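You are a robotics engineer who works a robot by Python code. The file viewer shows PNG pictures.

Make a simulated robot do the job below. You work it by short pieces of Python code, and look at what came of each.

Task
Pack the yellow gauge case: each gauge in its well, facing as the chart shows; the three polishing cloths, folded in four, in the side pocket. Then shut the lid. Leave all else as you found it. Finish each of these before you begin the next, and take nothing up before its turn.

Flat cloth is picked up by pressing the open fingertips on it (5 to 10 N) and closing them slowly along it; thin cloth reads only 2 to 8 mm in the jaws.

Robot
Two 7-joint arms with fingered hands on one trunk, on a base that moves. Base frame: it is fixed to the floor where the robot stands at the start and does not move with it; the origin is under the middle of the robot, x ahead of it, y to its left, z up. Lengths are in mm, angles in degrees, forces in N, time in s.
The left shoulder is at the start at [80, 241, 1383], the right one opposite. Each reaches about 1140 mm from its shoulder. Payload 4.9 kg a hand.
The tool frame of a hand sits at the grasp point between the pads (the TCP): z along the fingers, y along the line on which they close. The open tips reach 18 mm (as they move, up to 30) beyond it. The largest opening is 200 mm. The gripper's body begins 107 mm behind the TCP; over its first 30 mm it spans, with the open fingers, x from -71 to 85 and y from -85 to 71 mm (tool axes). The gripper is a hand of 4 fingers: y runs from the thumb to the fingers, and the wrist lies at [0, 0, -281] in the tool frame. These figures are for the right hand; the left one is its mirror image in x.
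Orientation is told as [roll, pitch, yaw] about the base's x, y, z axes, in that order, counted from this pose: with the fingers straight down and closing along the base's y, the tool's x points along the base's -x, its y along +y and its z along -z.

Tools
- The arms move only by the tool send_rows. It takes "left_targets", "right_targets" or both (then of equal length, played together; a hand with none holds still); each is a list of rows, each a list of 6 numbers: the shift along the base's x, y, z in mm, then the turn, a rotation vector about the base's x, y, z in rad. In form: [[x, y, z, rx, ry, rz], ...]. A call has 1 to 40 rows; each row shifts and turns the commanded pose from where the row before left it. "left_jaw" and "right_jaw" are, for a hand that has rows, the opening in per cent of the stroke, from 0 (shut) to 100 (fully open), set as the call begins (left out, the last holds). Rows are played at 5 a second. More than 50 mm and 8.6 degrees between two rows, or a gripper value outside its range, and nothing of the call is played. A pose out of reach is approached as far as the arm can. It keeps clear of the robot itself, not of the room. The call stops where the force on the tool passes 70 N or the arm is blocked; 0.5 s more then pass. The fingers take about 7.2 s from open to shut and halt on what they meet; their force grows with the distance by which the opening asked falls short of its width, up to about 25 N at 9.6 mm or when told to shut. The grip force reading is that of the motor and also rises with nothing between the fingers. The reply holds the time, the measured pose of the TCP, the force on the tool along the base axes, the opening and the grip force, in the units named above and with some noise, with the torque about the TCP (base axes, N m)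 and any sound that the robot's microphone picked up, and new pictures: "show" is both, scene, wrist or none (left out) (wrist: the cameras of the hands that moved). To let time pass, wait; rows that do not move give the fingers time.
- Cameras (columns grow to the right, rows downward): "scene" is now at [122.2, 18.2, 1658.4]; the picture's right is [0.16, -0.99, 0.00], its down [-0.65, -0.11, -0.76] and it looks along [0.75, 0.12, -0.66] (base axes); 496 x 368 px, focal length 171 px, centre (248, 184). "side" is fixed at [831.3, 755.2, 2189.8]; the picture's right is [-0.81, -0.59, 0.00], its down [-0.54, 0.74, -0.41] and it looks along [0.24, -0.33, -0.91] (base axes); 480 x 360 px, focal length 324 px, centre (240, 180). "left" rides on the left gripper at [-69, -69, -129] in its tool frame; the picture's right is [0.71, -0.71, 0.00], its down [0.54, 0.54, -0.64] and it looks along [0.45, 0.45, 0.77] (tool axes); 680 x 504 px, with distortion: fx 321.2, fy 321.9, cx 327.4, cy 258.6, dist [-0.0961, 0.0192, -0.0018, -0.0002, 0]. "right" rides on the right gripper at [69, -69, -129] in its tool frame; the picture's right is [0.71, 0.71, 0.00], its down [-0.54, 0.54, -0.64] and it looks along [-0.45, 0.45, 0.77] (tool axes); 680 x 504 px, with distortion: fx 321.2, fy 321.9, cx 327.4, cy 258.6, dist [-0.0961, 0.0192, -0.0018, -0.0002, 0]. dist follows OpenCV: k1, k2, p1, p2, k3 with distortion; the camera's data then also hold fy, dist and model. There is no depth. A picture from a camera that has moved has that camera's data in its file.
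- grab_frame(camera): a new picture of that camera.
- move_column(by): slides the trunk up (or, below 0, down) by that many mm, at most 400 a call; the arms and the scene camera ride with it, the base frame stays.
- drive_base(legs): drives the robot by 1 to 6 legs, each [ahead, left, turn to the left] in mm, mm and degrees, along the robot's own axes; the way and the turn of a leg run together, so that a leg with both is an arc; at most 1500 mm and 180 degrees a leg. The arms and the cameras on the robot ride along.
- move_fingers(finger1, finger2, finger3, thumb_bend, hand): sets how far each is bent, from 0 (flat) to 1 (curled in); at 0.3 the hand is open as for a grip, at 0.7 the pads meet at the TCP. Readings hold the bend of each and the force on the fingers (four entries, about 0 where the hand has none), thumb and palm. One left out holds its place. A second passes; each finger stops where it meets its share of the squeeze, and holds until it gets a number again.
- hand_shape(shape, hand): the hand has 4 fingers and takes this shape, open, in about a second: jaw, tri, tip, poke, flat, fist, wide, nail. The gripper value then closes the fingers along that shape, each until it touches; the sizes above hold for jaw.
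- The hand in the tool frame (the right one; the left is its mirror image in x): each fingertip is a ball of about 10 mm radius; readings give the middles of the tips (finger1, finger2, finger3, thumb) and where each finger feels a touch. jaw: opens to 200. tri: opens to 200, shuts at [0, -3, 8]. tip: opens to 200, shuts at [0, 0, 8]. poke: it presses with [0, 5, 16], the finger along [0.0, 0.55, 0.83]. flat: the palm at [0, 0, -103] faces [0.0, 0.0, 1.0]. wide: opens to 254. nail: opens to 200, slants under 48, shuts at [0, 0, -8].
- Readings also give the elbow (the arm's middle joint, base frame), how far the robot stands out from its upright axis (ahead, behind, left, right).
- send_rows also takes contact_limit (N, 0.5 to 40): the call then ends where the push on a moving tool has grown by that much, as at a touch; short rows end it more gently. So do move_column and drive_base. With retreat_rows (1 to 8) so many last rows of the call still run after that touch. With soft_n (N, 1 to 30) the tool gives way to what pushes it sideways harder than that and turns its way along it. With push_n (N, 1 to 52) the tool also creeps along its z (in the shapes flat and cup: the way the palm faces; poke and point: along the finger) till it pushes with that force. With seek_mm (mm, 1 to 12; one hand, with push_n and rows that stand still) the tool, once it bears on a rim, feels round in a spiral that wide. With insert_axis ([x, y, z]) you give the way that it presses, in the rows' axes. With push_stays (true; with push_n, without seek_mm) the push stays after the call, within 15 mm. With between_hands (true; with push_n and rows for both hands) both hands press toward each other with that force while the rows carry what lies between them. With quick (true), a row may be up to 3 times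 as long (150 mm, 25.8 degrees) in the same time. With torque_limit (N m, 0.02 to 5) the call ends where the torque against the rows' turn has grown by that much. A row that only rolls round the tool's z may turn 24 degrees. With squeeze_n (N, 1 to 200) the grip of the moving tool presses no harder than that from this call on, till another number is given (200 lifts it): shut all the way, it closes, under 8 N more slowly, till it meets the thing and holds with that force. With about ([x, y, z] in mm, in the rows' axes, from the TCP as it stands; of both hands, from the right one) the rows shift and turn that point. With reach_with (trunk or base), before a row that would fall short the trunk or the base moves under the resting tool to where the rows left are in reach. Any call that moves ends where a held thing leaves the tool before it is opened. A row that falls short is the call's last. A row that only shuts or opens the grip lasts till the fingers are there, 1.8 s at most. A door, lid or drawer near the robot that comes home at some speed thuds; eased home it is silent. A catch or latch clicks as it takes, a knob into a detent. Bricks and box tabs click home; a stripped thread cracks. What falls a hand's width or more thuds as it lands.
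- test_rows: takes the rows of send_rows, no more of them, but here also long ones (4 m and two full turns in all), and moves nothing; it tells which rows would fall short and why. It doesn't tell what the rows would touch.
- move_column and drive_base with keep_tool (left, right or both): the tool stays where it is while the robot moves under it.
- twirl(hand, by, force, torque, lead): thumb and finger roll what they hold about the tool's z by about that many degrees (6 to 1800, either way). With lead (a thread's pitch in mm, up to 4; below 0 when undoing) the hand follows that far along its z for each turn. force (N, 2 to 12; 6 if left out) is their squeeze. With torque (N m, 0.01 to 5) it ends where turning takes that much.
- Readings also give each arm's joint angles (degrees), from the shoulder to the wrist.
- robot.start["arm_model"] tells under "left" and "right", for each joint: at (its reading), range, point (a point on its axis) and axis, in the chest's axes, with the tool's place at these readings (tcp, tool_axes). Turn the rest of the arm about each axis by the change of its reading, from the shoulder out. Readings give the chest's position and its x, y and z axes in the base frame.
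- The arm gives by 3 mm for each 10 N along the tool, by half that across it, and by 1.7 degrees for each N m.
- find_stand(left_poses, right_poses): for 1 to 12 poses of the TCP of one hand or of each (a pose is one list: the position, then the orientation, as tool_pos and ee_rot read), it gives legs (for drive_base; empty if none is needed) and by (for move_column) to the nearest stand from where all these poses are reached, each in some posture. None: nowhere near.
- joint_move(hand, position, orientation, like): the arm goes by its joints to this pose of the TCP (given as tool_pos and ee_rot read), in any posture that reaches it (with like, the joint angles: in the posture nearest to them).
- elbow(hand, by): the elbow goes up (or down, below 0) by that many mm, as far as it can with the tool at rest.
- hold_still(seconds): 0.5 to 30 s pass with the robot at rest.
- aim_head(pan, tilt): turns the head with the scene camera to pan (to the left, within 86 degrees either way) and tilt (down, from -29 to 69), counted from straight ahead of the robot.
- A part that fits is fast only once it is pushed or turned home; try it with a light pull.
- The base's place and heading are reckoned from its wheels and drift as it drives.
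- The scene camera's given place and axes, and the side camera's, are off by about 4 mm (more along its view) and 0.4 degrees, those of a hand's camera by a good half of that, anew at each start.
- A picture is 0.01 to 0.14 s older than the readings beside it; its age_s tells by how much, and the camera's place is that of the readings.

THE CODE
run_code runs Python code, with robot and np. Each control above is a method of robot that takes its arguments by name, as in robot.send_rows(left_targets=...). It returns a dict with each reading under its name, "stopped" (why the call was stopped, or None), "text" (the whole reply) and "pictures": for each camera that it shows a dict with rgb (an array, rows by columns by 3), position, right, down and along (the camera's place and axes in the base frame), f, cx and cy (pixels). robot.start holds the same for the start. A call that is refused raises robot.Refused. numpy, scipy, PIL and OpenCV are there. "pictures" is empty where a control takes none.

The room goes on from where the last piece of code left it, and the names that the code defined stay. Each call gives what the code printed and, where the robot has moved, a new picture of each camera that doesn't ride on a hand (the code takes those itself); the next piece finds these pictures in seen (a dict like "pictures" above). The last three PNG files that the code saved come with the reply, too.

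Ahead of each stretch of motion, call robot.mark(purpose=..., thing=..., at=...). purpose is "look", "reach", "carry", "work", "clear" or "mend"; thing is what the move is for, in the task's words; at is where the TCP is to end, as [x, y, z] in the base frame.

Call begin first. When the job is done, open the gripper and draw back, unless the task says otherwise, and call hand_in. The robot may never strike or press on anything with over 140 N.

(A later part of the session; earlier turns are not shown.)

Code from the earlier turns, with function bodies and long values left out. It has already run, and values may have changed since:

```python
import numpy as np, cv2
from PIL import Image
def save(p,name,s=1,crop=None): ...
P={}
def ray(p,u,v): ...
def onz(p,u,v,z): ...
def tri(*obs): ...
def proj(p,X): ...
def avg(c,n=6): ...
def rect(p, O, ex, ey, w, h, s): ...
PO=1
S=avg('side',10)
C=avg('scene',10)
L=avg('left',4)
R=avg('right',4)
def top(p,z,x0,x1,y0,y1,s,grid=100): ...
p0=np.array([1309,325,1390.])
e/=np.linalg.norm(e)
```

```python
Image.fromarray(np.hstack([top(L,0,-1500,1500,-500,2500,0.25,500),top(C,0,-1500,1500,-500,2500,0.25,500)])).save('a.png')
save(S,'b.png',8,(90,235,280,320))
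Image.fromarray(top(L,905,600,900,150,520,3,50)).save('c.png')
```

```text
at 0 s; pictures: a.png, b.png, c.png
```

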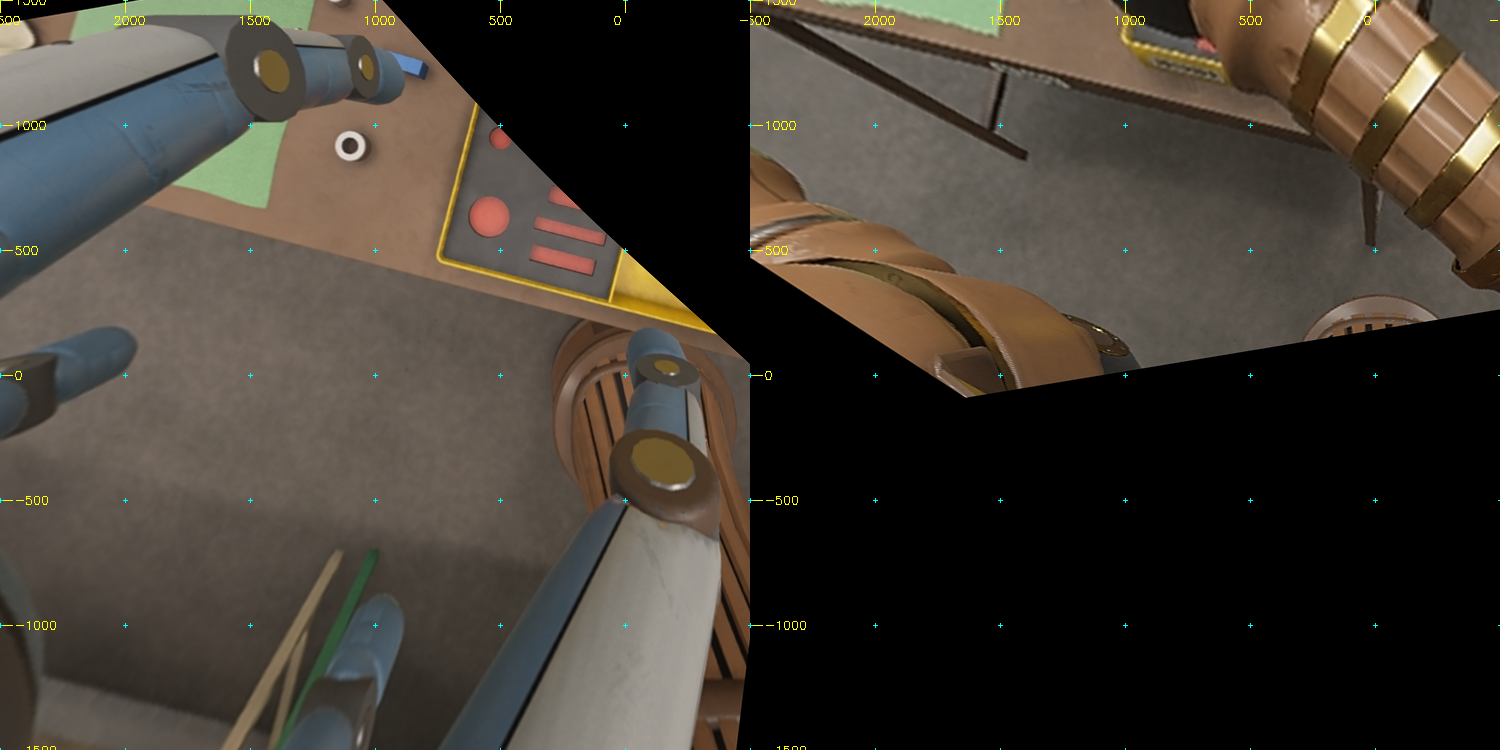

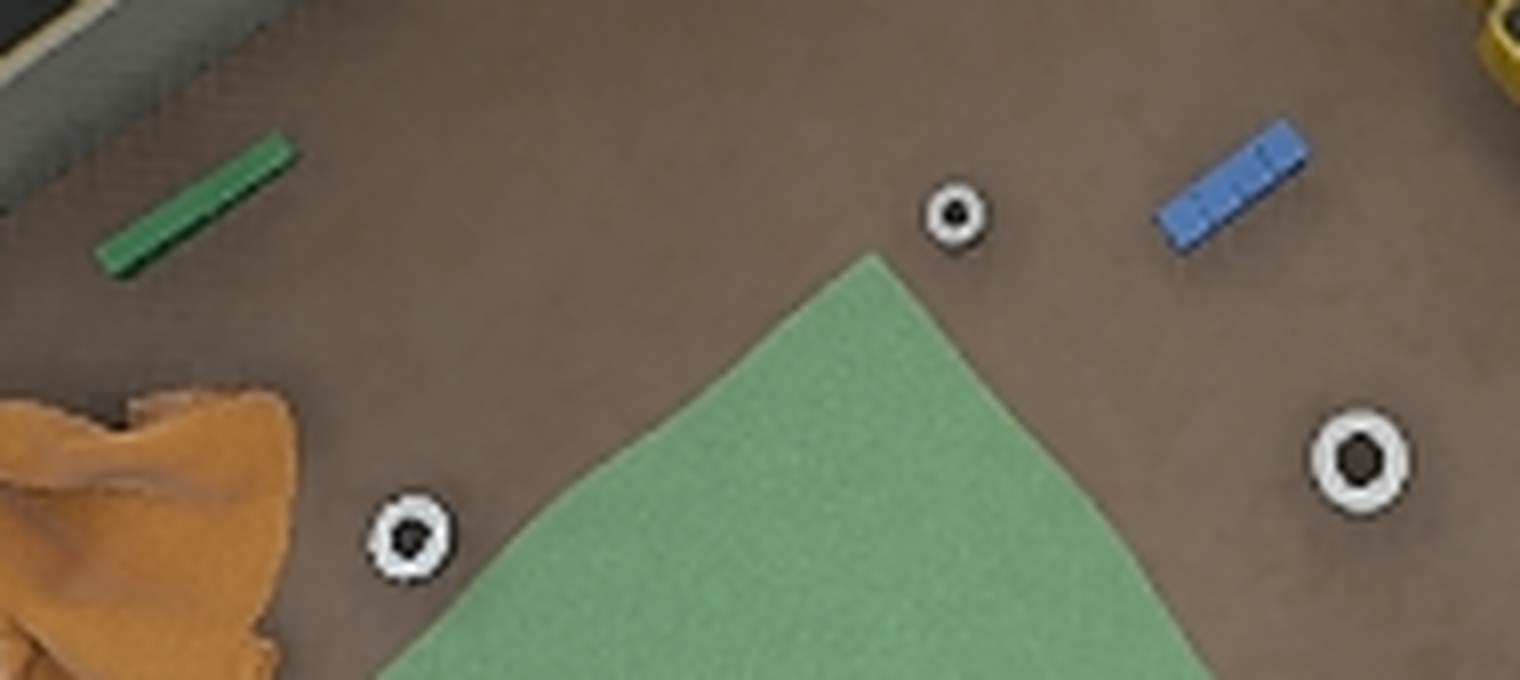

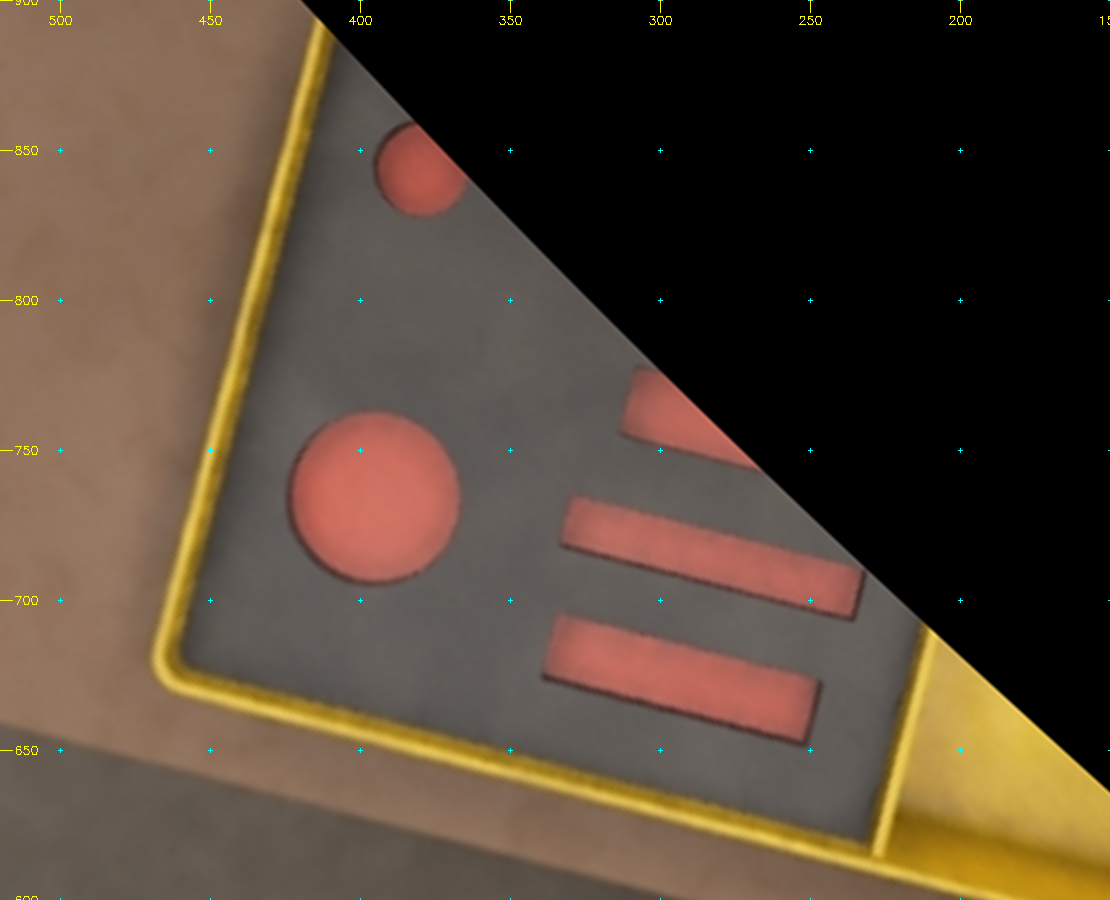

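```python
from scipy.spatial.transform import Rotation as Rot
from scipy.optimize import least_squares
AM=robot.start['arm_model']
R0=np.diag([-1.,1,-1])
def ee2R(e): return Rot.from_euler('xyz',e,degrees=True).as_matrix()@R0
def R2ee(M): return Rot.from_matrix(M@R0.T).as_euler('xyz',degrees=True)
def fk(h,q,full=False):
    m=AM[h];Rm=np.eye(3);t=np.zeros(3);pts=[]
    for i in range(7):
        a=np.array(m['axis'][i]);a=a/np.linalg.norm(a);p=np.array(m['point'][i])
        pts.append(Rm@p+t)
        Ri=Rot.from_rotvec(a*np.radians(q[i]-m['at'][i])).as_matrix()
        t=Rm@(p-Ri@p)+t;Rm=Rm@Ri
    T=Rm@np.array(m['tcp'])+t;A=Rm@np.array(m['tool_axes']).T
    return (T,A,pts) if full else (T,A)
def ik(h,pos,M,chest,CA,q0,wq=0.02):
    pc=CA@(np.array(pos)-chest);Mc=CA@M;rg=np.array(AM[h]['range'])
    def f(q):
        T,A=fk(h,q)
        return np.r_[T-pc,Rot.from_matrix(A@Mc.T).as_rotvec()*400,wq*(q-q0)]
    s=least_squares(f,np.clip(q0,rg[:,0]+3,rg[:,1]-3),bounds=(rg[:,0]+2,rg[:,1]-2))
    return s.x,np.linalg.norm(s.fun[:6])
TH=-14.4
def Rz(d): return Rot.from_euler('z',d,degrees=True).as_matrix()
TO=np.array([505.,5,0])
def B(u,w,z): return TO+Rz(TH)@np.array([u,w,z],float)
def T(X): return (np.asarray(X,float)-TO)@Rz(TH)
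def topT(p,z,u0,u1,w0,w1,s,grid=100):
    im=rect(p,B(u1,w1,z),Rz(TH)@[0,-1,0],Rz(TH)@[-1,0,0],w1-w0,u1-u0,s).copy()
    if grid:
        for x in range(int(np.ceil(u0/grid))*grid,int(u1)+1,grid):
            v=int((u1-x)*s); cv2.putText(im,str(x),(2,v+4),0,0.4,(255,255,0),1)
            for y in range(int(np.ceil(w0/grid))*grid,int(w1)+1,grid):
                cv2.drawMarker(im,(int((w1-y)*s),v),(0,255,255),cv2.MARKER_CROSS,5,1)
        for y in range(int(np.ceil(w0/grid))*grid,int(w1)+1,grid):
            u=int((w1-y)*s); cv2.putText(im,str(y),(u-12,12),0,0.4,(255,255,0),1)
    return im
Image.fromarray(topT(S,843,-100,800,-50,1550,0.9)).save('a.png')
# reach check
for su,sw in [(-300,930),(-280,850),(-300,750)]:
  for cz in [1383,1250]:
    ch=B(su,sw,cz);CA=Rz(TH).T
    out=[]
    for h,nm,u,w,z in [('right','dial',345,1250,860),('right','pin',84,1219,860),('right','wedge',645,1048,860),('left','wedge',645,1048,860),('right','pocket',160,150,900),('left','pinwell',70,330,915),('left','ringwell',240,330,915),('right','mid',438,1050,860)]:
        q0=np.array(AM[h]['at'])
        q,e=ik(h,B(u,w,z),Rz(TH)@R0,ch,CA,q0)
        out.append(f'{h[0]}{nm}:{e:.0f}')
    print(su,sw,cz,out)
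```

```text
-300 930 1383 ['rdial:0', 'rpin:0', 'rwedge:92', 'lwedge:41', 'rpocket:0', 'lpinwell:36', 'lringwell:94', 'rmid:0']
-300 930 1250 ['rdial:0', 'rpin:0', 'rwedge:71', 'lwedge:19', 'rpocket:0', 'lpinwell:21', 'lringwell:79', 'rmid:0']
-280 850 1383 ['rdial:15', 'rpin:0', 'rwedge:105', 'lwedge:19', 'rpocket:0', 'lpinwell:16', 'lringwell:29', 'rmid:0']
-280 850 1250 ['rdial:0', 'rpin:0', 'rwedge:84', 'lwedge:0', 'rpocket:0', 'lpinwell:24', 'lringwell:14', 'rmid:0']
-300 750 1383 ['rdial:88', 'rpin:0', 'rwedge:159', 'lwedge:36', 'rpocket:0', 'lpinwell:47', 'lringwell:0', 'rmid:24']
-300 750 1250 ['rdial:67', 'rpin:0', 'rwedge:139', 'lwedge:14', 'rpocket:0', 'lpinwell:40', 'lringwell:0', 'rmid:2']
at 0 s; pictures: a.png
```

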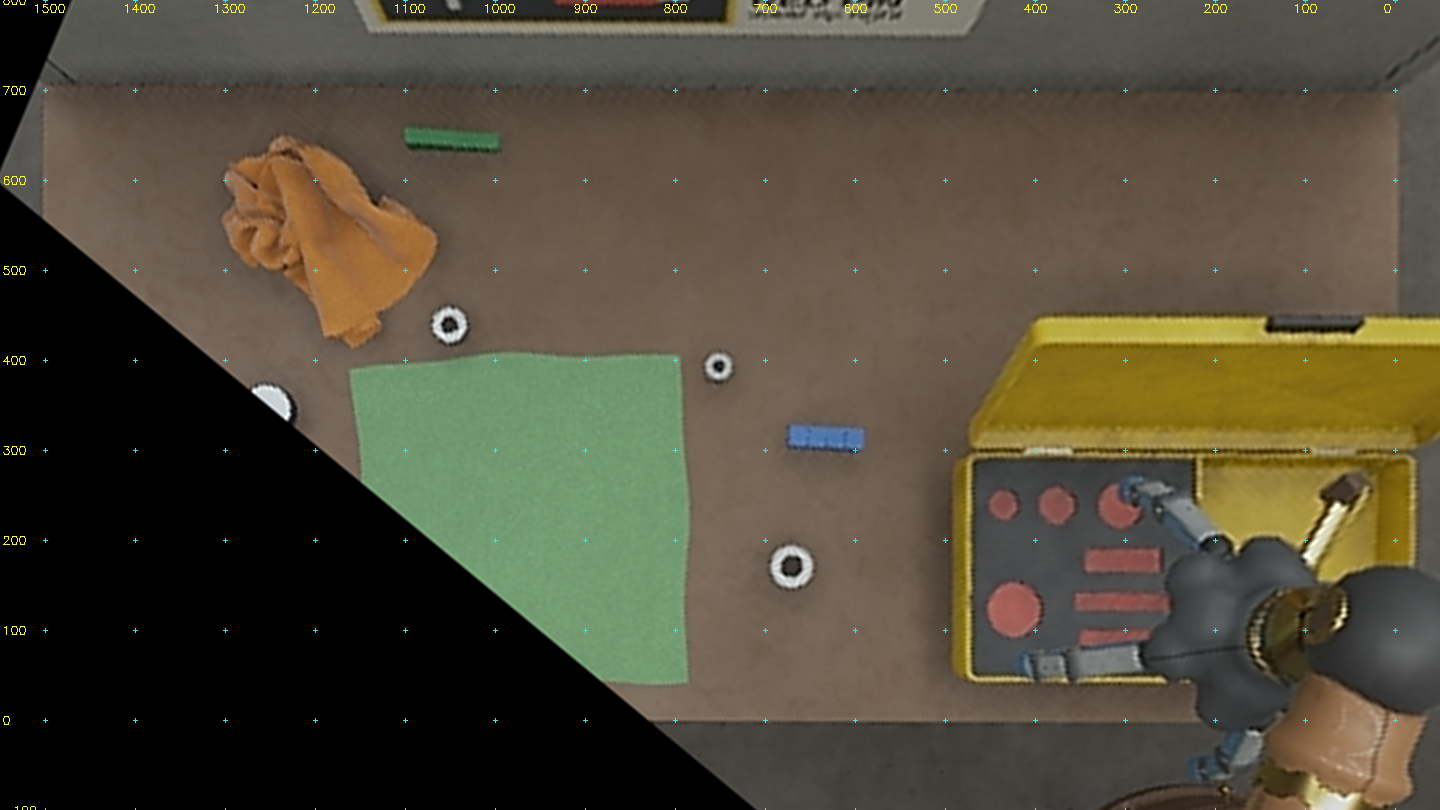

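```python
def show(r,h=None):
    print('t',r['t'],'stopped',r['stopped'])
    for hh in ([h] if h else ['left','right']):
        print(hh,'T',T(r[hh+'_tool_pos']).round(1),'rot',r[hh+'_ee_rot'],'F',r[hh+'_ft_force'],'open',r[hh+'_opening'],'grip',r[hh+'_grip_force'],'q',r[hh+'_joint angles'])
tgt=B(-270,950,0);cur=np.array([2.3,2.5,0]);dth=TH+0.2
d=Rz(-0.2+dth/2).T@(tgt-cur)/np.sinc(np.radians(dth/2)/np.pi)
print(d,dth)
robot.mark(purpose='reach',thing='gauges',at=[float(x) for x in B(390,805,1234)])
r=robot.drive_base(legs=[[float(d[0]),float(d[1]),dth]])
print(r['text'])
S1=avg('side',6);C1=avg('scene',6);L1=avg('left',4);R1=avg('right',4)
save(C1,'a.png',3);save(L1,'b.png',2);save(R1,'c.png',2)
```

```text
[ 348.69117275 1045.11555967    0.        ] -14.200000000000001
t: 6.8
left_tool_pos: [1275.5, 1138.8, 1260.5]
left_ee_rot: [0.0, 0.1, -15.4]
left_ft_force: [0.7, 0.5, -0.2]
left_wrist_torque: [-0.12, 0.26, -0.01]
left_opening: 199.8
left_grip_force: 0.1
left_shape: jaw
left_bend: [0.3, 0.3, 0.3, 0.3]
left_finger forces: [0.0, 0.0, 0.0, 0.0, 0.0, 0.0]
left_fingertips: [[-109.1, 0.4, 8.8], [0.3, 110.1, 7.8], [110.1, 0.2, 8.2], [1.2, -110.0, 8.2]]
left_joint angles: [56.8, 102.9, -83.1, 90.2, 102.8, -96.6, 125.0]
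left_elbow: [976.0, 1427.0, 1488.0]
right_tool_pos: [1083.2, 644.6, 1233.9]
right_ee_rot: [-0.1, 0.1, -15.4]
right_ft_force: [0.3, 0.3, 0.5]
right_wrist_torque: [-0.17, 0.07, 0.11]
right_opening: 199.8
right_grip_force: 0.0
right_shape: jaw
right_bend: [0.3, 0.3, 0.3, 0.3]
right_finger forces: [0.1, 0.0, 0.0, 0.1, 0.0, 0.1]
right_fingertips: [[109.3, 0.0, 8.3], [-0.7, 109.4, 8.0], [-108.9, 0.1, 7.7], [0.9, -110.3, 7.8]]
right_joint angles: [-59.1, 98.5, 80.2, 103.2, 79.6, 97.3, 44.4]
right_elbow: [842.0, 981.0, 1456.0]
trunk travel left (down, up): [-401.0, 439.0]
robot x, y, heading: [483.2, 959.1, -15.4]
stands out: [840.0, 300.0, 670.0, 340.0]
chest position: [488.8, 960.2, 1383.2]
chest axes: [[0.964, -0.2657, -0.0045], [0.2657, 0.964, -0.002], [0.0049, 0.0007, 1.0]]
head pan, tilt: [9.4, 40.6]
at 7 s; pictures: scene, side, a.png, b.png, c.png
```

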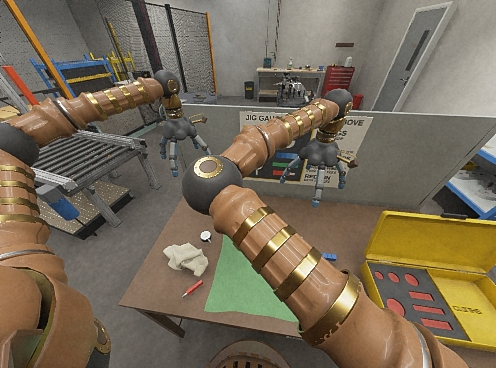

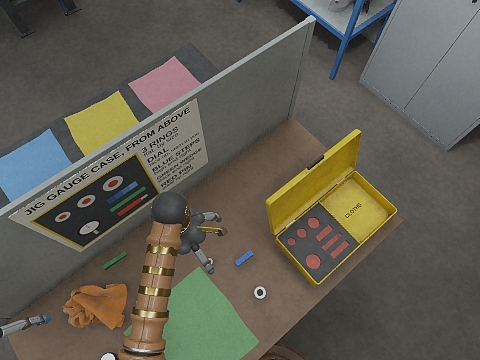

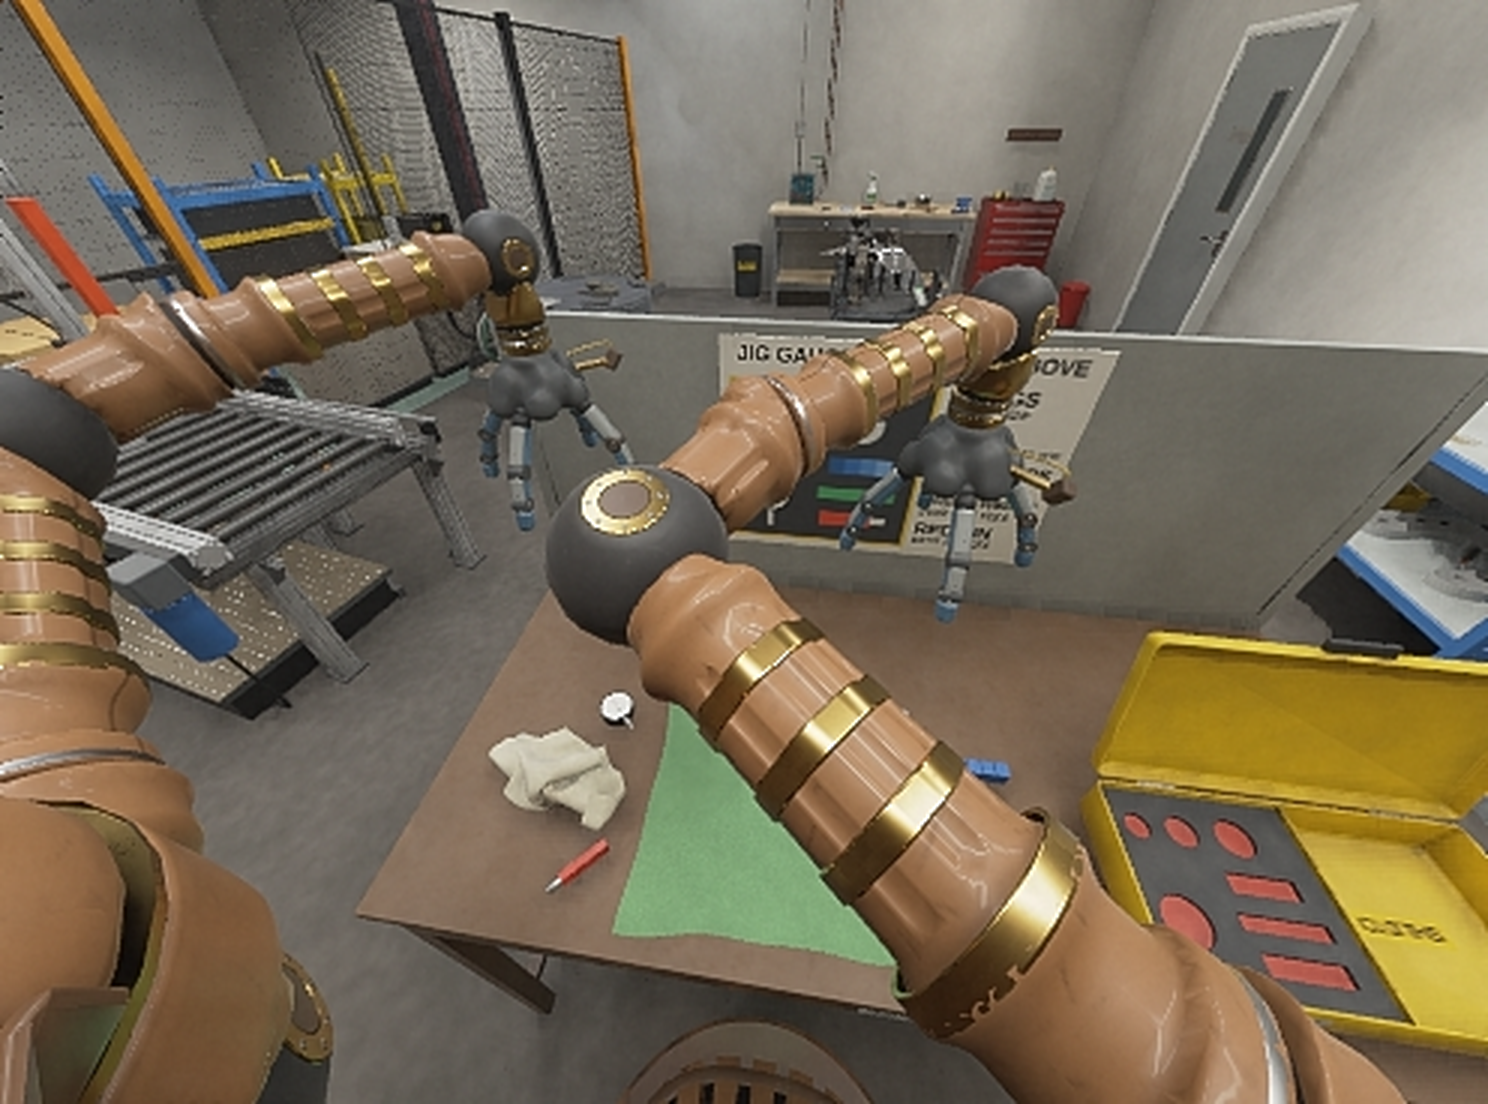

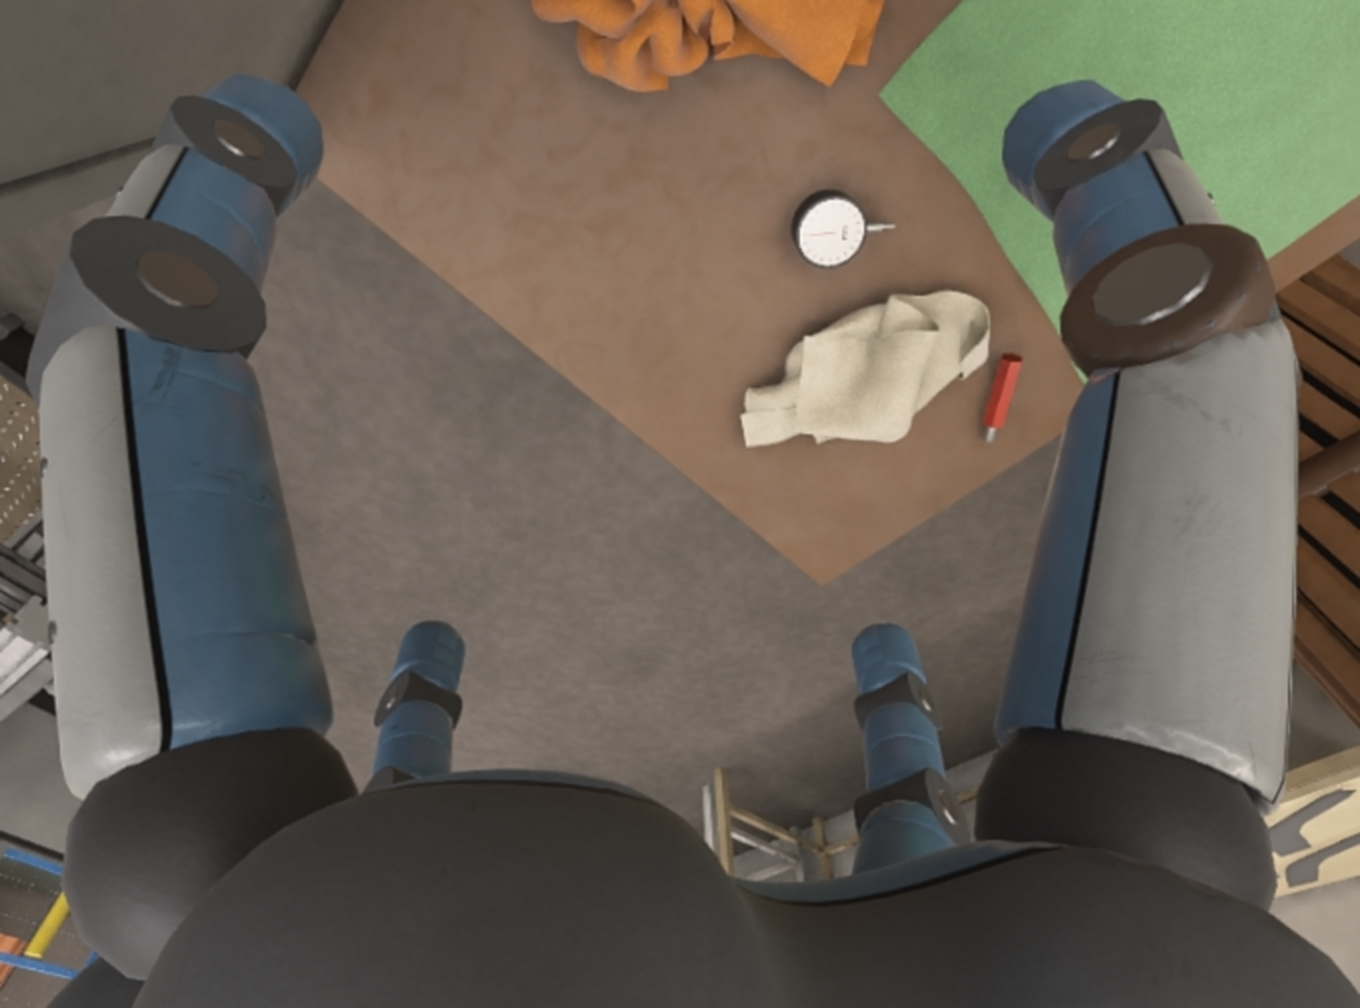

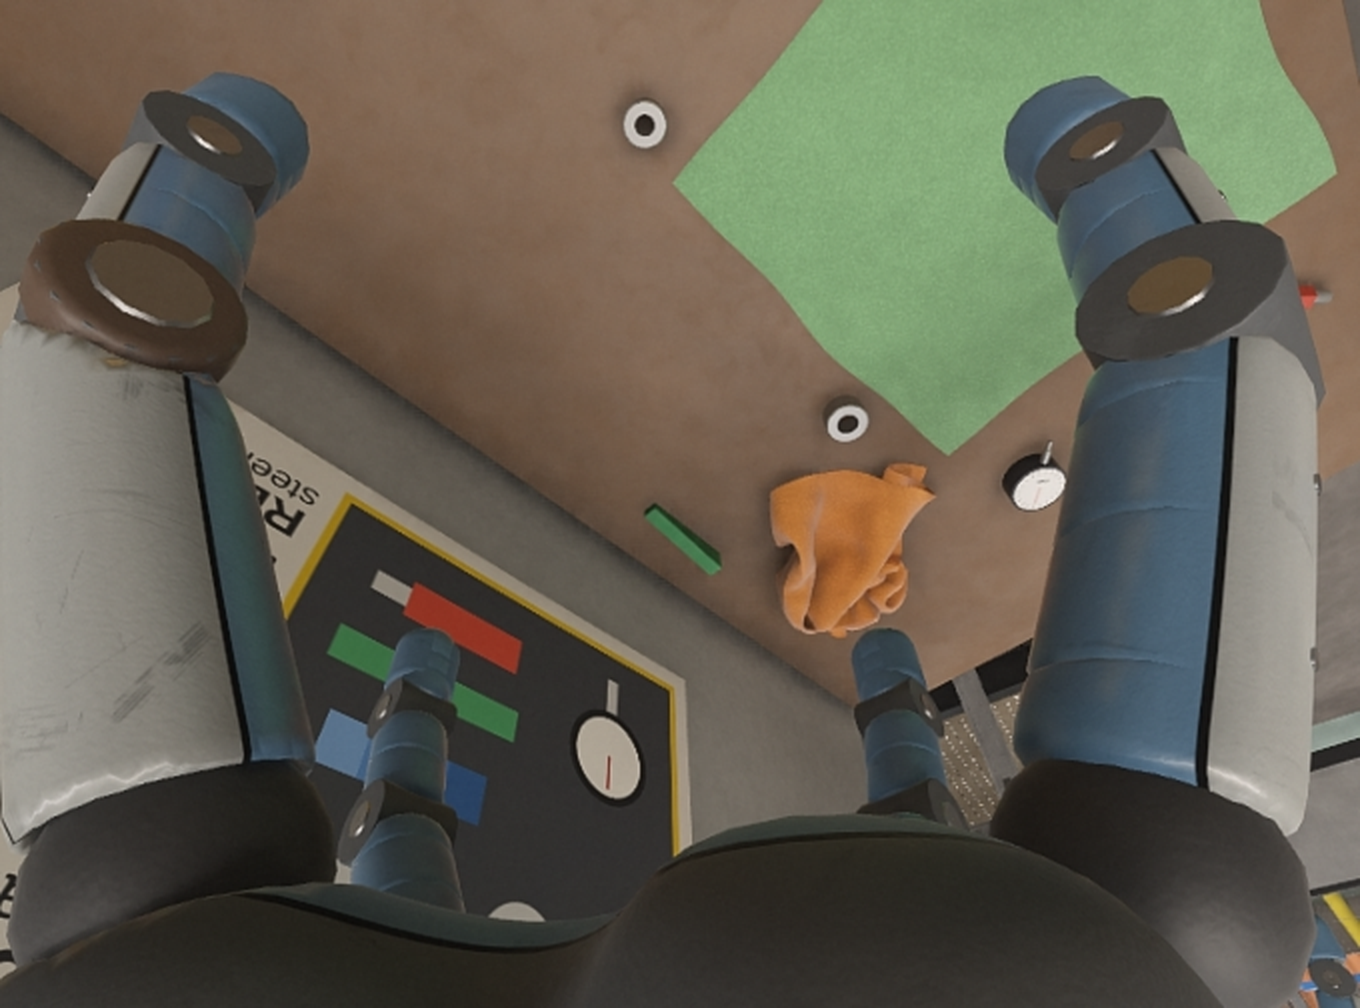

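```python
def tT(*obs):
    x,e=tri(*obs);return T(x).round(1),e
print('green FL',tT((L1,879/2,95/2),(R1,950/2,456/2)), T(onz(S,371/3,999/3,843)).round(1))
print('dial top',tT((L1,831/2,231/2),(R1,1037/2,489/2),(C1,617/3,705/3)))
print('pin tip',tT((L1,990/2,441/2),(R1,1331/2,297/2),(C1,547/3,890/3)))
print('green NL',tT((R1,1336/2,173/2),(C1,613/3,933/3)))
print('table NL',tT((L1,822/2,585/2),(C1,356/3,914/3)))
Image.fromarray(topT(R1,843,-50,750,600,1550,1.5)).save('a.png')
Image.fromarray(topT(L1,843,-50,750,900,1550,1.5)).save('b.png')
Image.fromarray(topT(C1,843,-100,800,-50,1550,0.9)).save('c.png')
```

```text
green FL (array([ 380.6, 1143.1,  856.5]), [0.6, 0.6]) [ 389.4 1160.8  843. ]
dial top (array([ 332.3, 1227.8,  868.9]), [1.3, 4.8, 4.6])
pin tip (array([  49.1, 1232.7,  858.9]), [0.6, 4.5, 4.6])
green NL (array([  17.9, 1130.7,  849. ]), [4.7, 4.7])
table NL (array([ -13.3, 1482.9,  837.3]), [3.2, 3.2])
at 7 s; pictures: a.png, b.png, c.png
```

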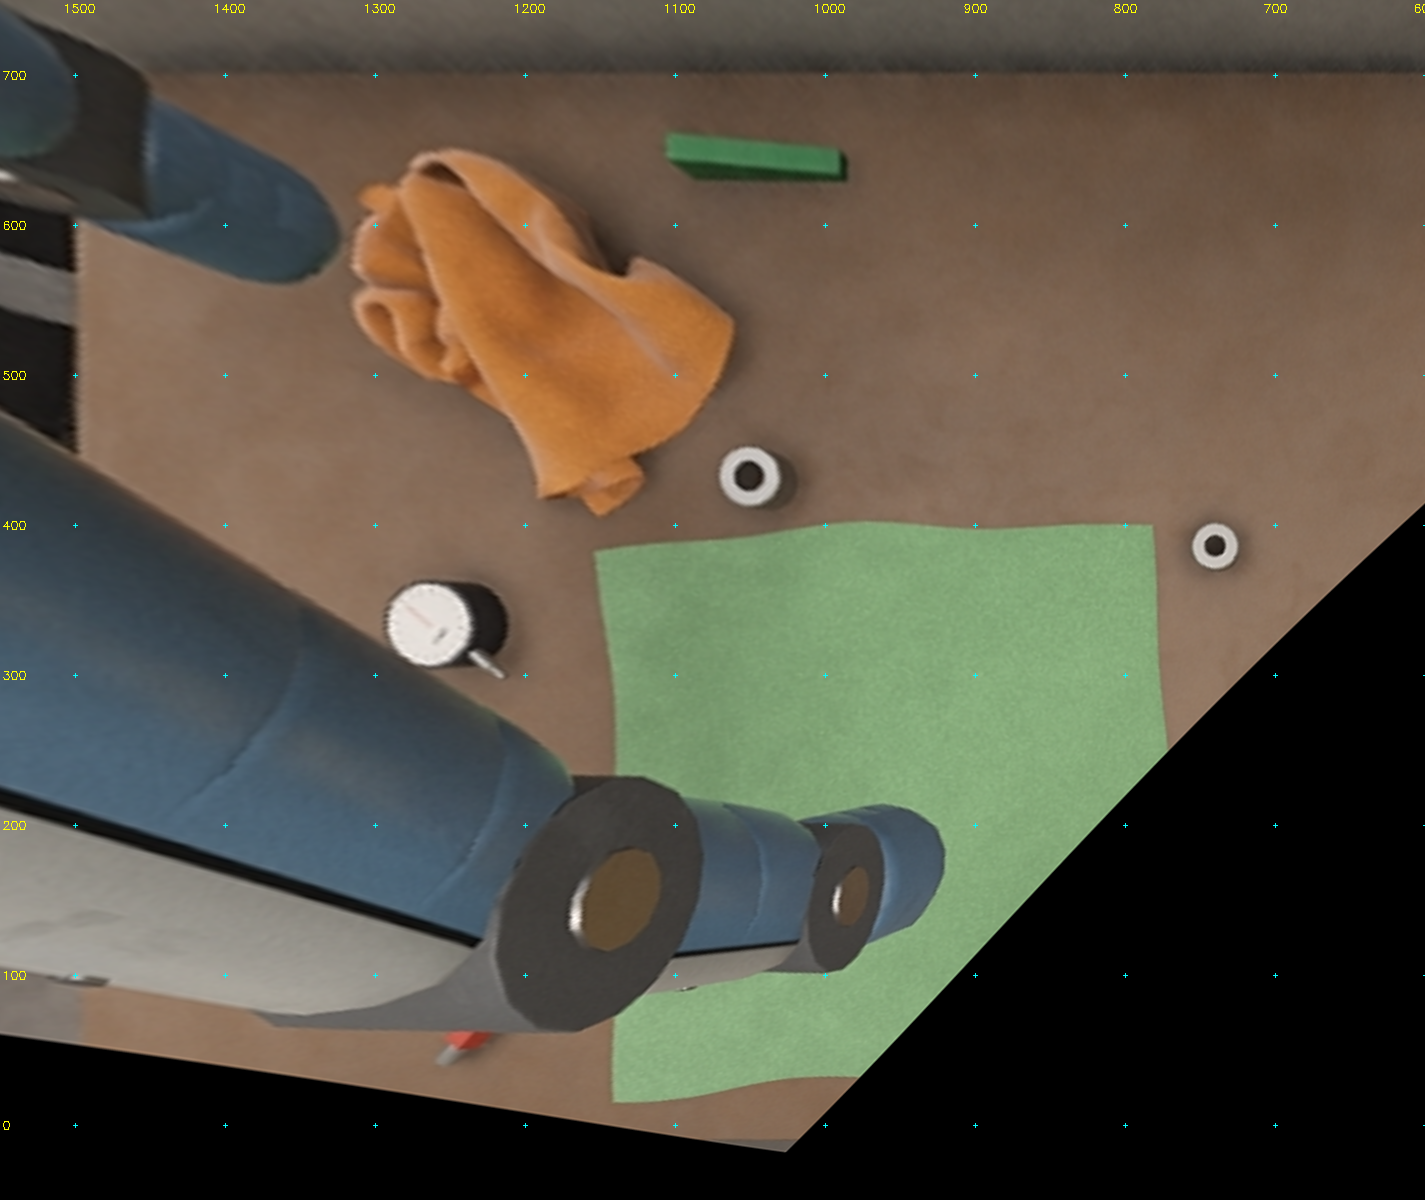

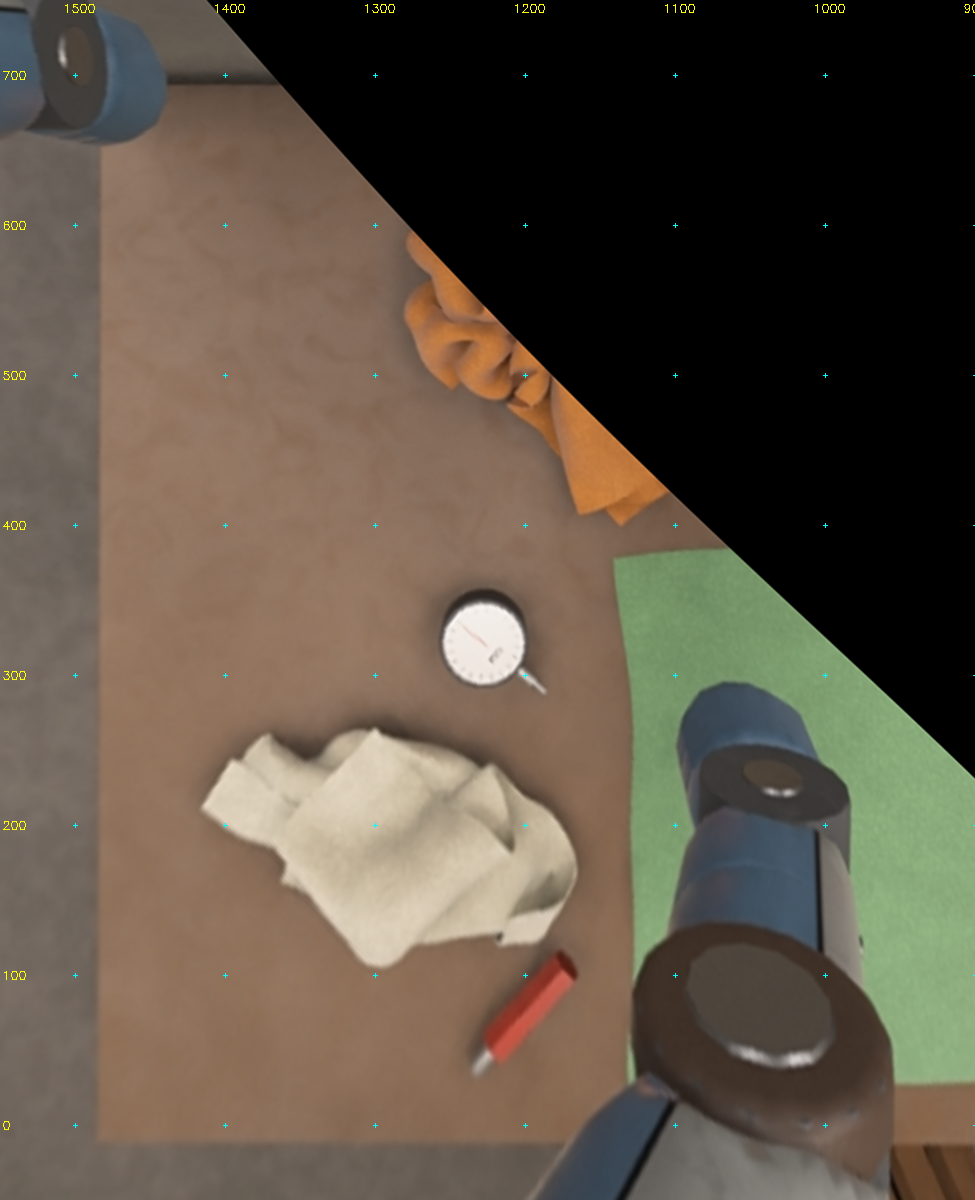

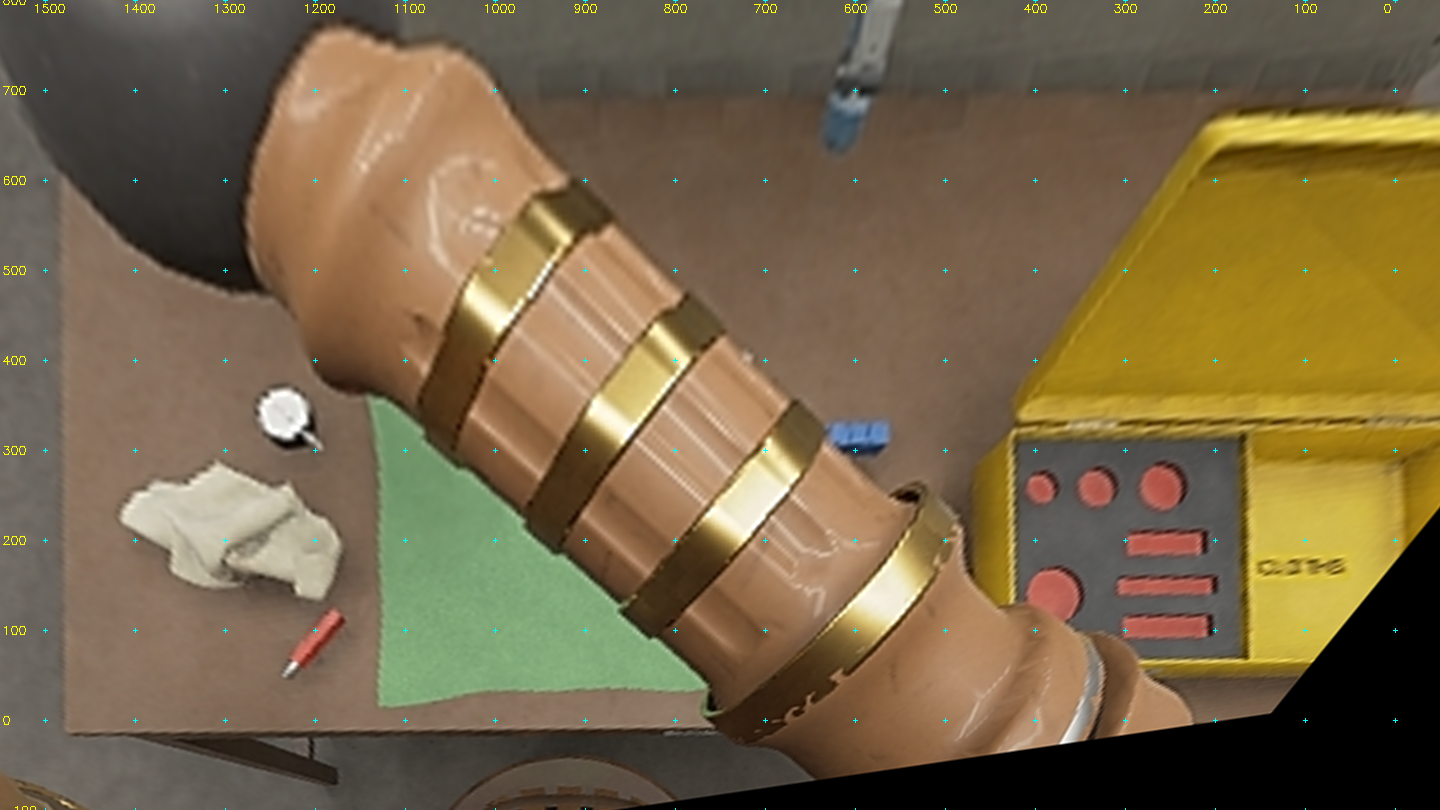

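```python
CH=np.array(r['chest position']);CA=np.array(r['chest axes'])
print(T(CH))
def OR(psi,tu=0,tw=0):
    # tu: fingers lean toward +u, tw: fingers lean toward +w
    tilt=Rot.from_rotvec(np.radians([tw,-tu,0])).as_matrix()
    return Rz(TH)@tilt@Rz(psi)@R0
qr=np.array(r['right_joint angles'])
x,A=fk('right',qr);print(CH+CA.T@x,r['right_tool_pos'])
poses=[('over',130,600,1080,-90,0),('big',162,660,860,-45,0),('bigwell',240,320,915,-45,0),('steps',305,620,860,-90,0),('stepwell',175,310,915,-90,0),('wedge',640,1035,860,-90,15),('wedgewell',130,310,915,90,0),('pin',80,1200,860,-45,0),('pinwell',85,310,915,90,0),('dial',332,1228,860,0,0),('dialwell',120,430,915,-45,0),('mid',428,1035,860,-45,0)]
for q0 in [np.array([70,80,-80,90,100,-90,0.]),np.array([70,80,-80,90,-80,90,0.])]:
    print()
    for nm,u,w,z,psi,tu in poses:
        best=None
        for j7 in [-140,0,140]:
            qq=q0.copy();qq[6]=j7
            q,e=ik('right',B(u,w,z),OR(psi,tu),CH,CA,qq,wq=np.array([.01,.03,.05,.01,.01,.01,.001]))
            if best is None or e<best[1]-0.3:best=(q,e)
        q,e=best
        print(nm,q.round(0),round(e,1),T(CH+CA.T@fk('right',q,True)[2][3]).round(0))
```

```text
[-253.23962743  921.16185934 1383.2       ]
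[1077.06183947  643.01465323 1237.16741126] [1083.2, 644.6, 1233.9]

over [  80.   72.  -87.  145.   83. -107.   63.] 12.6 [ -73.  262. 1247.]
big [  79.   57. -115.  133.   49.  -96.   13.] 0.0 [ -81.  324. 1123.]
bigwell [ 93.  60. -90. 106.  61. -98. -35.] 0.0 [-172.  285. 1161.]
steps [ 68.  53. -97. 112.  53. -98.  43.] 0.0 [ -18.  361. 1109.]
stepwell [103.  59. -93. 113.  60. -99.   7.] 0.0 [-237.  296. 1149.]
wedge [-21.  72. -82.  11.  69. -61.  35.] 5.4 [ 204.  861. 1253.]
wedgewell [ 105.   80. -109.  118.   72.  -78. -165.] 0.0 [-267.  243. 1294.]
pin [-13.  57. -90.  96.  57. -93.  63.] 0.0 [ 173.  796. 1139.]
pinwell [ 105.   94. -120.  122.   77.  -63. -162.] 0.0 [-273.  235. 1392.]
dial [-19.  67. -84.  57.  67. -83. -14.] 0.0 [ 195.  842. 1210.]
dialwell [ 105.   70. -109.  131.   63.  -90.  -17.] 0.0 [-261.  266. 1215.]
mid [  4.  64. -85.  71.  64. -86.  20.] 0.0 [ 221.  679. 1190.]

over [  79.   71.  -86.  145.  -97.  108. -117.] 12.6 [ -73.  265. 1240.]
big [  79.   57. -115.  133. -131.   96. -167.] 0.0 [ -81.  324. 1123.]
bigwell [  93.   60.  -90.  106. -119.   98.  145.] 0.0 [-172.  285. 1161.]
steps [  68.   53.  -97.  112. -127.   98. -137.] 0.0 [ -17.  361. 1109.]
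stepwell [ 103.   65.  -97.  113. -116.   94. -170.] 0.0 [-238.  275. 1187.]
wedge [ -21.   72.  -82.   11. -111.   61. -145.] 5.5 [ 204.  861. 1253.]
wedgewell [ 105.   80. -109.  118. -108.   78.   15.] 0.0 [-267.  243. 1294.]
pin [ -13.   57.  -90.   96. -123.   93. -117.] 0.0 [ 173.  796. 1140.]
pinwell [ 105.   94. -120.  122. -103.   63.   18.] 0.0 [-273.  235. 1392.]
dial [ -19.   67.  -84.   57. -113.   83.  166.] 0.0 [ 195.  843. 1210.]
dialwell [ 105.   70. -109.  131. -117.   90.  163.] 0.0 [-261.  266. 1215.]
mid [   4.   64.  -85.   71. -116.   86. -160.] 0.0 [ 221.  679. 1190.]
at 7 s; pictures: none, as the robot has not moved
```

```python
tp=B(190,640,1060);M=OR(45)
q1,e=ik('right',tp,M,CH,CA,np.array([75,60,-80,120,-115,100,80.]),wq=np.array([.01,.03,.05,.01,.01,.01,.001]));print(q1.round(0),e)
for s in np.linspace(0,1,11):
    q=qr+(q1-qr)*s;x,A,pts=fk('right',q,True)
    print(round(s,1),T(CH+CA.T@x).round(0),(Rz(TH).T@CA.T@A[:,2]).round(2),'elbow',T(CH+CA.T@pts[3]).round(0))
def rows_to(h,r,wps,step=40,dang=8.0):
    # straight pieces through the waypoints (pos,R), from the commanded pose
    p,M=CMD[h];rows=[]
    for wp in wps:
        p1,M1=wp[0],wp[1]; st=wp[2] if len(wp)>2 else step
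        rv=Rot.from_matrix(M1@M.T).as_rotvec()
        n=int(max(1,np.ceil(np.linalg.norm(p1-p)/st),np.ceil(np.degrees(np.linalg.norm(rv))/dang)))
        rows+=[[float(v) for v in np.r_[(p1-p)/n,rv/n]]]*n
        p,M=p1,M1
    return rows
CMD={h:(np.array(r[h+'_tool_pos']),ee2R(r[h+'_ee_rot'])) for h in ['left','right']}
t=robot.test_rows(right_targets=rows_to('right',r,[(tp,M)]));print(t['text'])
```

```text
[  69.   64.  -85.  139. -104.  113.  110.] 0.0017395630542663743
0.0 [ 395.  760. 1237.] [ 0.  0. -1.] elbow [  84. 1028. 1457.]
0.1 [ 307.  549. 1351.] [-0.14 -0.32 -0.94] elbow [ 155.  964. 1441.]
0.2 [ 153.  457. 1470.] [-0.42 -0.44 -0.79] elbow [ 209.  889. 1424.]
0.3 [   8.  488. 1562.] [-0.69 -0.31 -0.66] elbow [ 245.  805. 1404.]
0.4 [ -71.  600. 1602.] [-0.81 -0.03 -0.59] elbow [ 263.  718. 1381.]
0.5 [ -66.  729. 1582.] [-0.75  0.26 -0.61] elbow [ 262.  629. 1355.]
0.6 [   4.  818. 1509.] [-0.56  0.44 -0.7 ] elbow [ 241.  543. 1326.]
0.7 [  96.  839. 1401.] [-0.34  0.47 -0.82] elbow [ 202.  464. 1294.]
0.8 [ 170.  799. 1279.] [-0.15  0.36 -0.92] elbow [ 145.  396. 1260.]
0.9 [ 202.  722. 1161.] [-0.04  0.19 -0.98] elbow [  73.  343. 1224.]
1.0 [ 190.  640. 1060.] [-0.  0. -1.] elbow [ -10.  310. 1189.]
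every row is in reach
right fingertips at the last pose, as now bent (base frame): [[753.0, 522.0, 1053.0], [791.0, 671.0, 1053.0], [941.0, 633.0, 1053.0], [903.0, 483.0, 1053.0]]
at 7 s; pictures: scene, side
```

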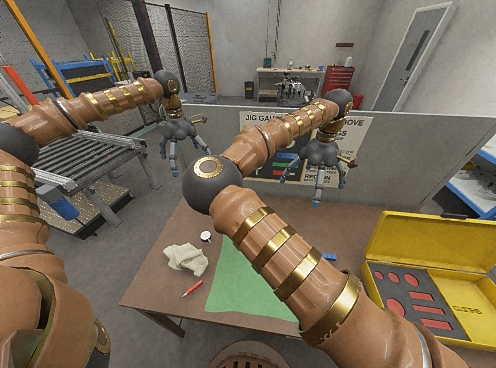

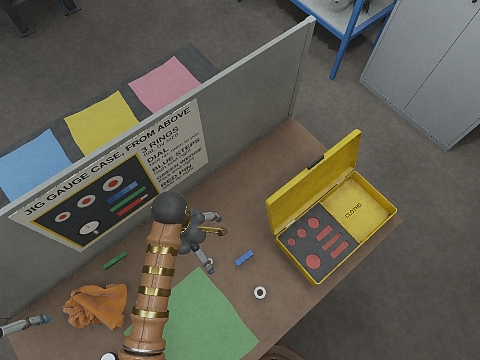

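```python
tp=B(220,760,1100);M=OR(45)
q1,e=ik('right',tp,M,CH,CA,np.array([65,65,-85,120,-110,105,90.]),wq=np.array([.01,.03,.05,.01,.01,.01,.001]));print(q1.round(0),e)
robot.mark(purpose='reach',thing='big ring gauge',at=[float(x) for x in B(162,660,860)])
try:
    r=robot.joint_move(hand='right',position=[float(x) for x in tp],orientation=[float(x) for x in R2ee(M)],like=[float(x) for x in q1])
    print(r['text'])
    CMD['right']=(tp,M)
    R2=avg('right',4);save(R2,'a.png',2)
except robot.Refused as e: print('refused',e)
```

```text
[ 48.  72. -81. 134. -97. 109. 127.] 0.0020876469327952723
refused it found no way there; nothing moved
at 7 s; pictures: scene, side
```

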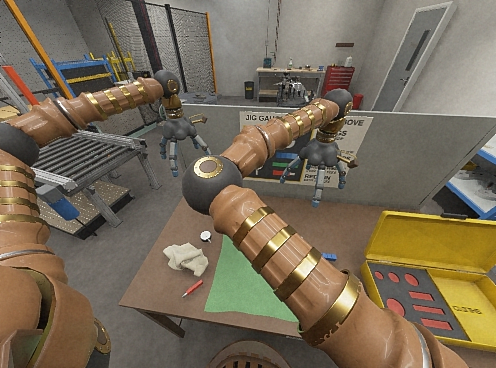

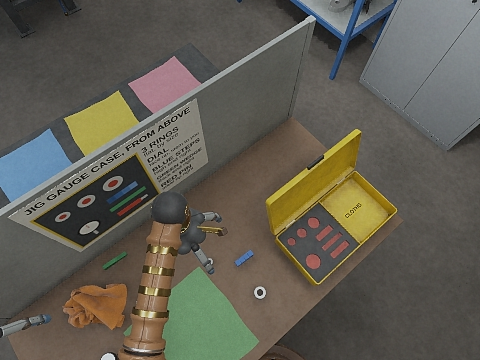

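```python
LOG=[]
def go(h,wps,jaw=None,step=40,dang=8.0,extra=0,**kw):
    global r
    rows=rows_to(h,None,wps,step,dang)+[[0.]*6]*extra
    assert len(rows)<=40,len(rows)
    a={h+'_targets':rows}
    if jaw is not None:a[h+'_jaw']=float(jaw)
    r=robot.send_rows(**a,**kw)
    p,M=np.array(r[h+'_tool_pos']),ee2R(r[h+'_ee_rot'])
    if r['stopped'] or 'push_n' in kw or 'soft_n' in kw: CMD[h]=(p,M)
    else: CMD[h]=(wps[-1][0],wps[-1][1])
    show(r,h);print('  err',(T(p)-T(wps[-1][0])).round(1),round(np.degrees(Rot.from_matrix(M@wps[-1][1].T).magnitude()),2),'elbow',T(r[h+'_elbow']).round(0),'tips',r[h+'_fingertips'],'bend',r[h+'_bend'],'ff',r[h+'_finger forces'])
    ex=[l for l in r['text'].split('\n') if not any(l.startswith(k) for k in ['t:','left_','right_','trunk','robot x','stands','chest','head pan'])]
    if ex:print('  ',ex)
    return r
def snap(c='right',n=4):
    p=avg(c,n);p['r']=r;LOG.append((c,p));return p
def mk(purpose,thing,at): robot.mark(purpose=purpose,thing=thing,at=[round(float(x),1) for x in at])
mk('reach','small ring gauge',B(385,740,862))
go('right',[(B(385,745,1000),OR(45))],jaw=70)
R2=snap();save(R2,'a.png',2)
```

```text
t 8.4 stopped None
right T [385.1 745.2 999.4] rot [0.3, 0.1, 30.6] F [0.2, 1.2, -0.2] open 135.4 grip 0.1 q [-58.9, 84.5, 98.5, 107.4, 98.1, 83.8, -5.4]
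  err [ 0.1  0.2 -0.6] 0.32 elbow [  87. 1031. 1335.] tips [[73.4, -0.1, 7.7], [-0.5, 73.0, 8.6], [-73.0, -1.2, 8.0], [-0.8, -78.9, 8.6]] bend [0.45, 0.45, 0.45, 0.41] ff [0.1, 0.0, 0.0, 0.0, 0.0, 0.0]
   ["right joints allow a turn about the tool's z of: [170.0, -180.0]"]
at 8 s; pictures: scene, side, a.png
```

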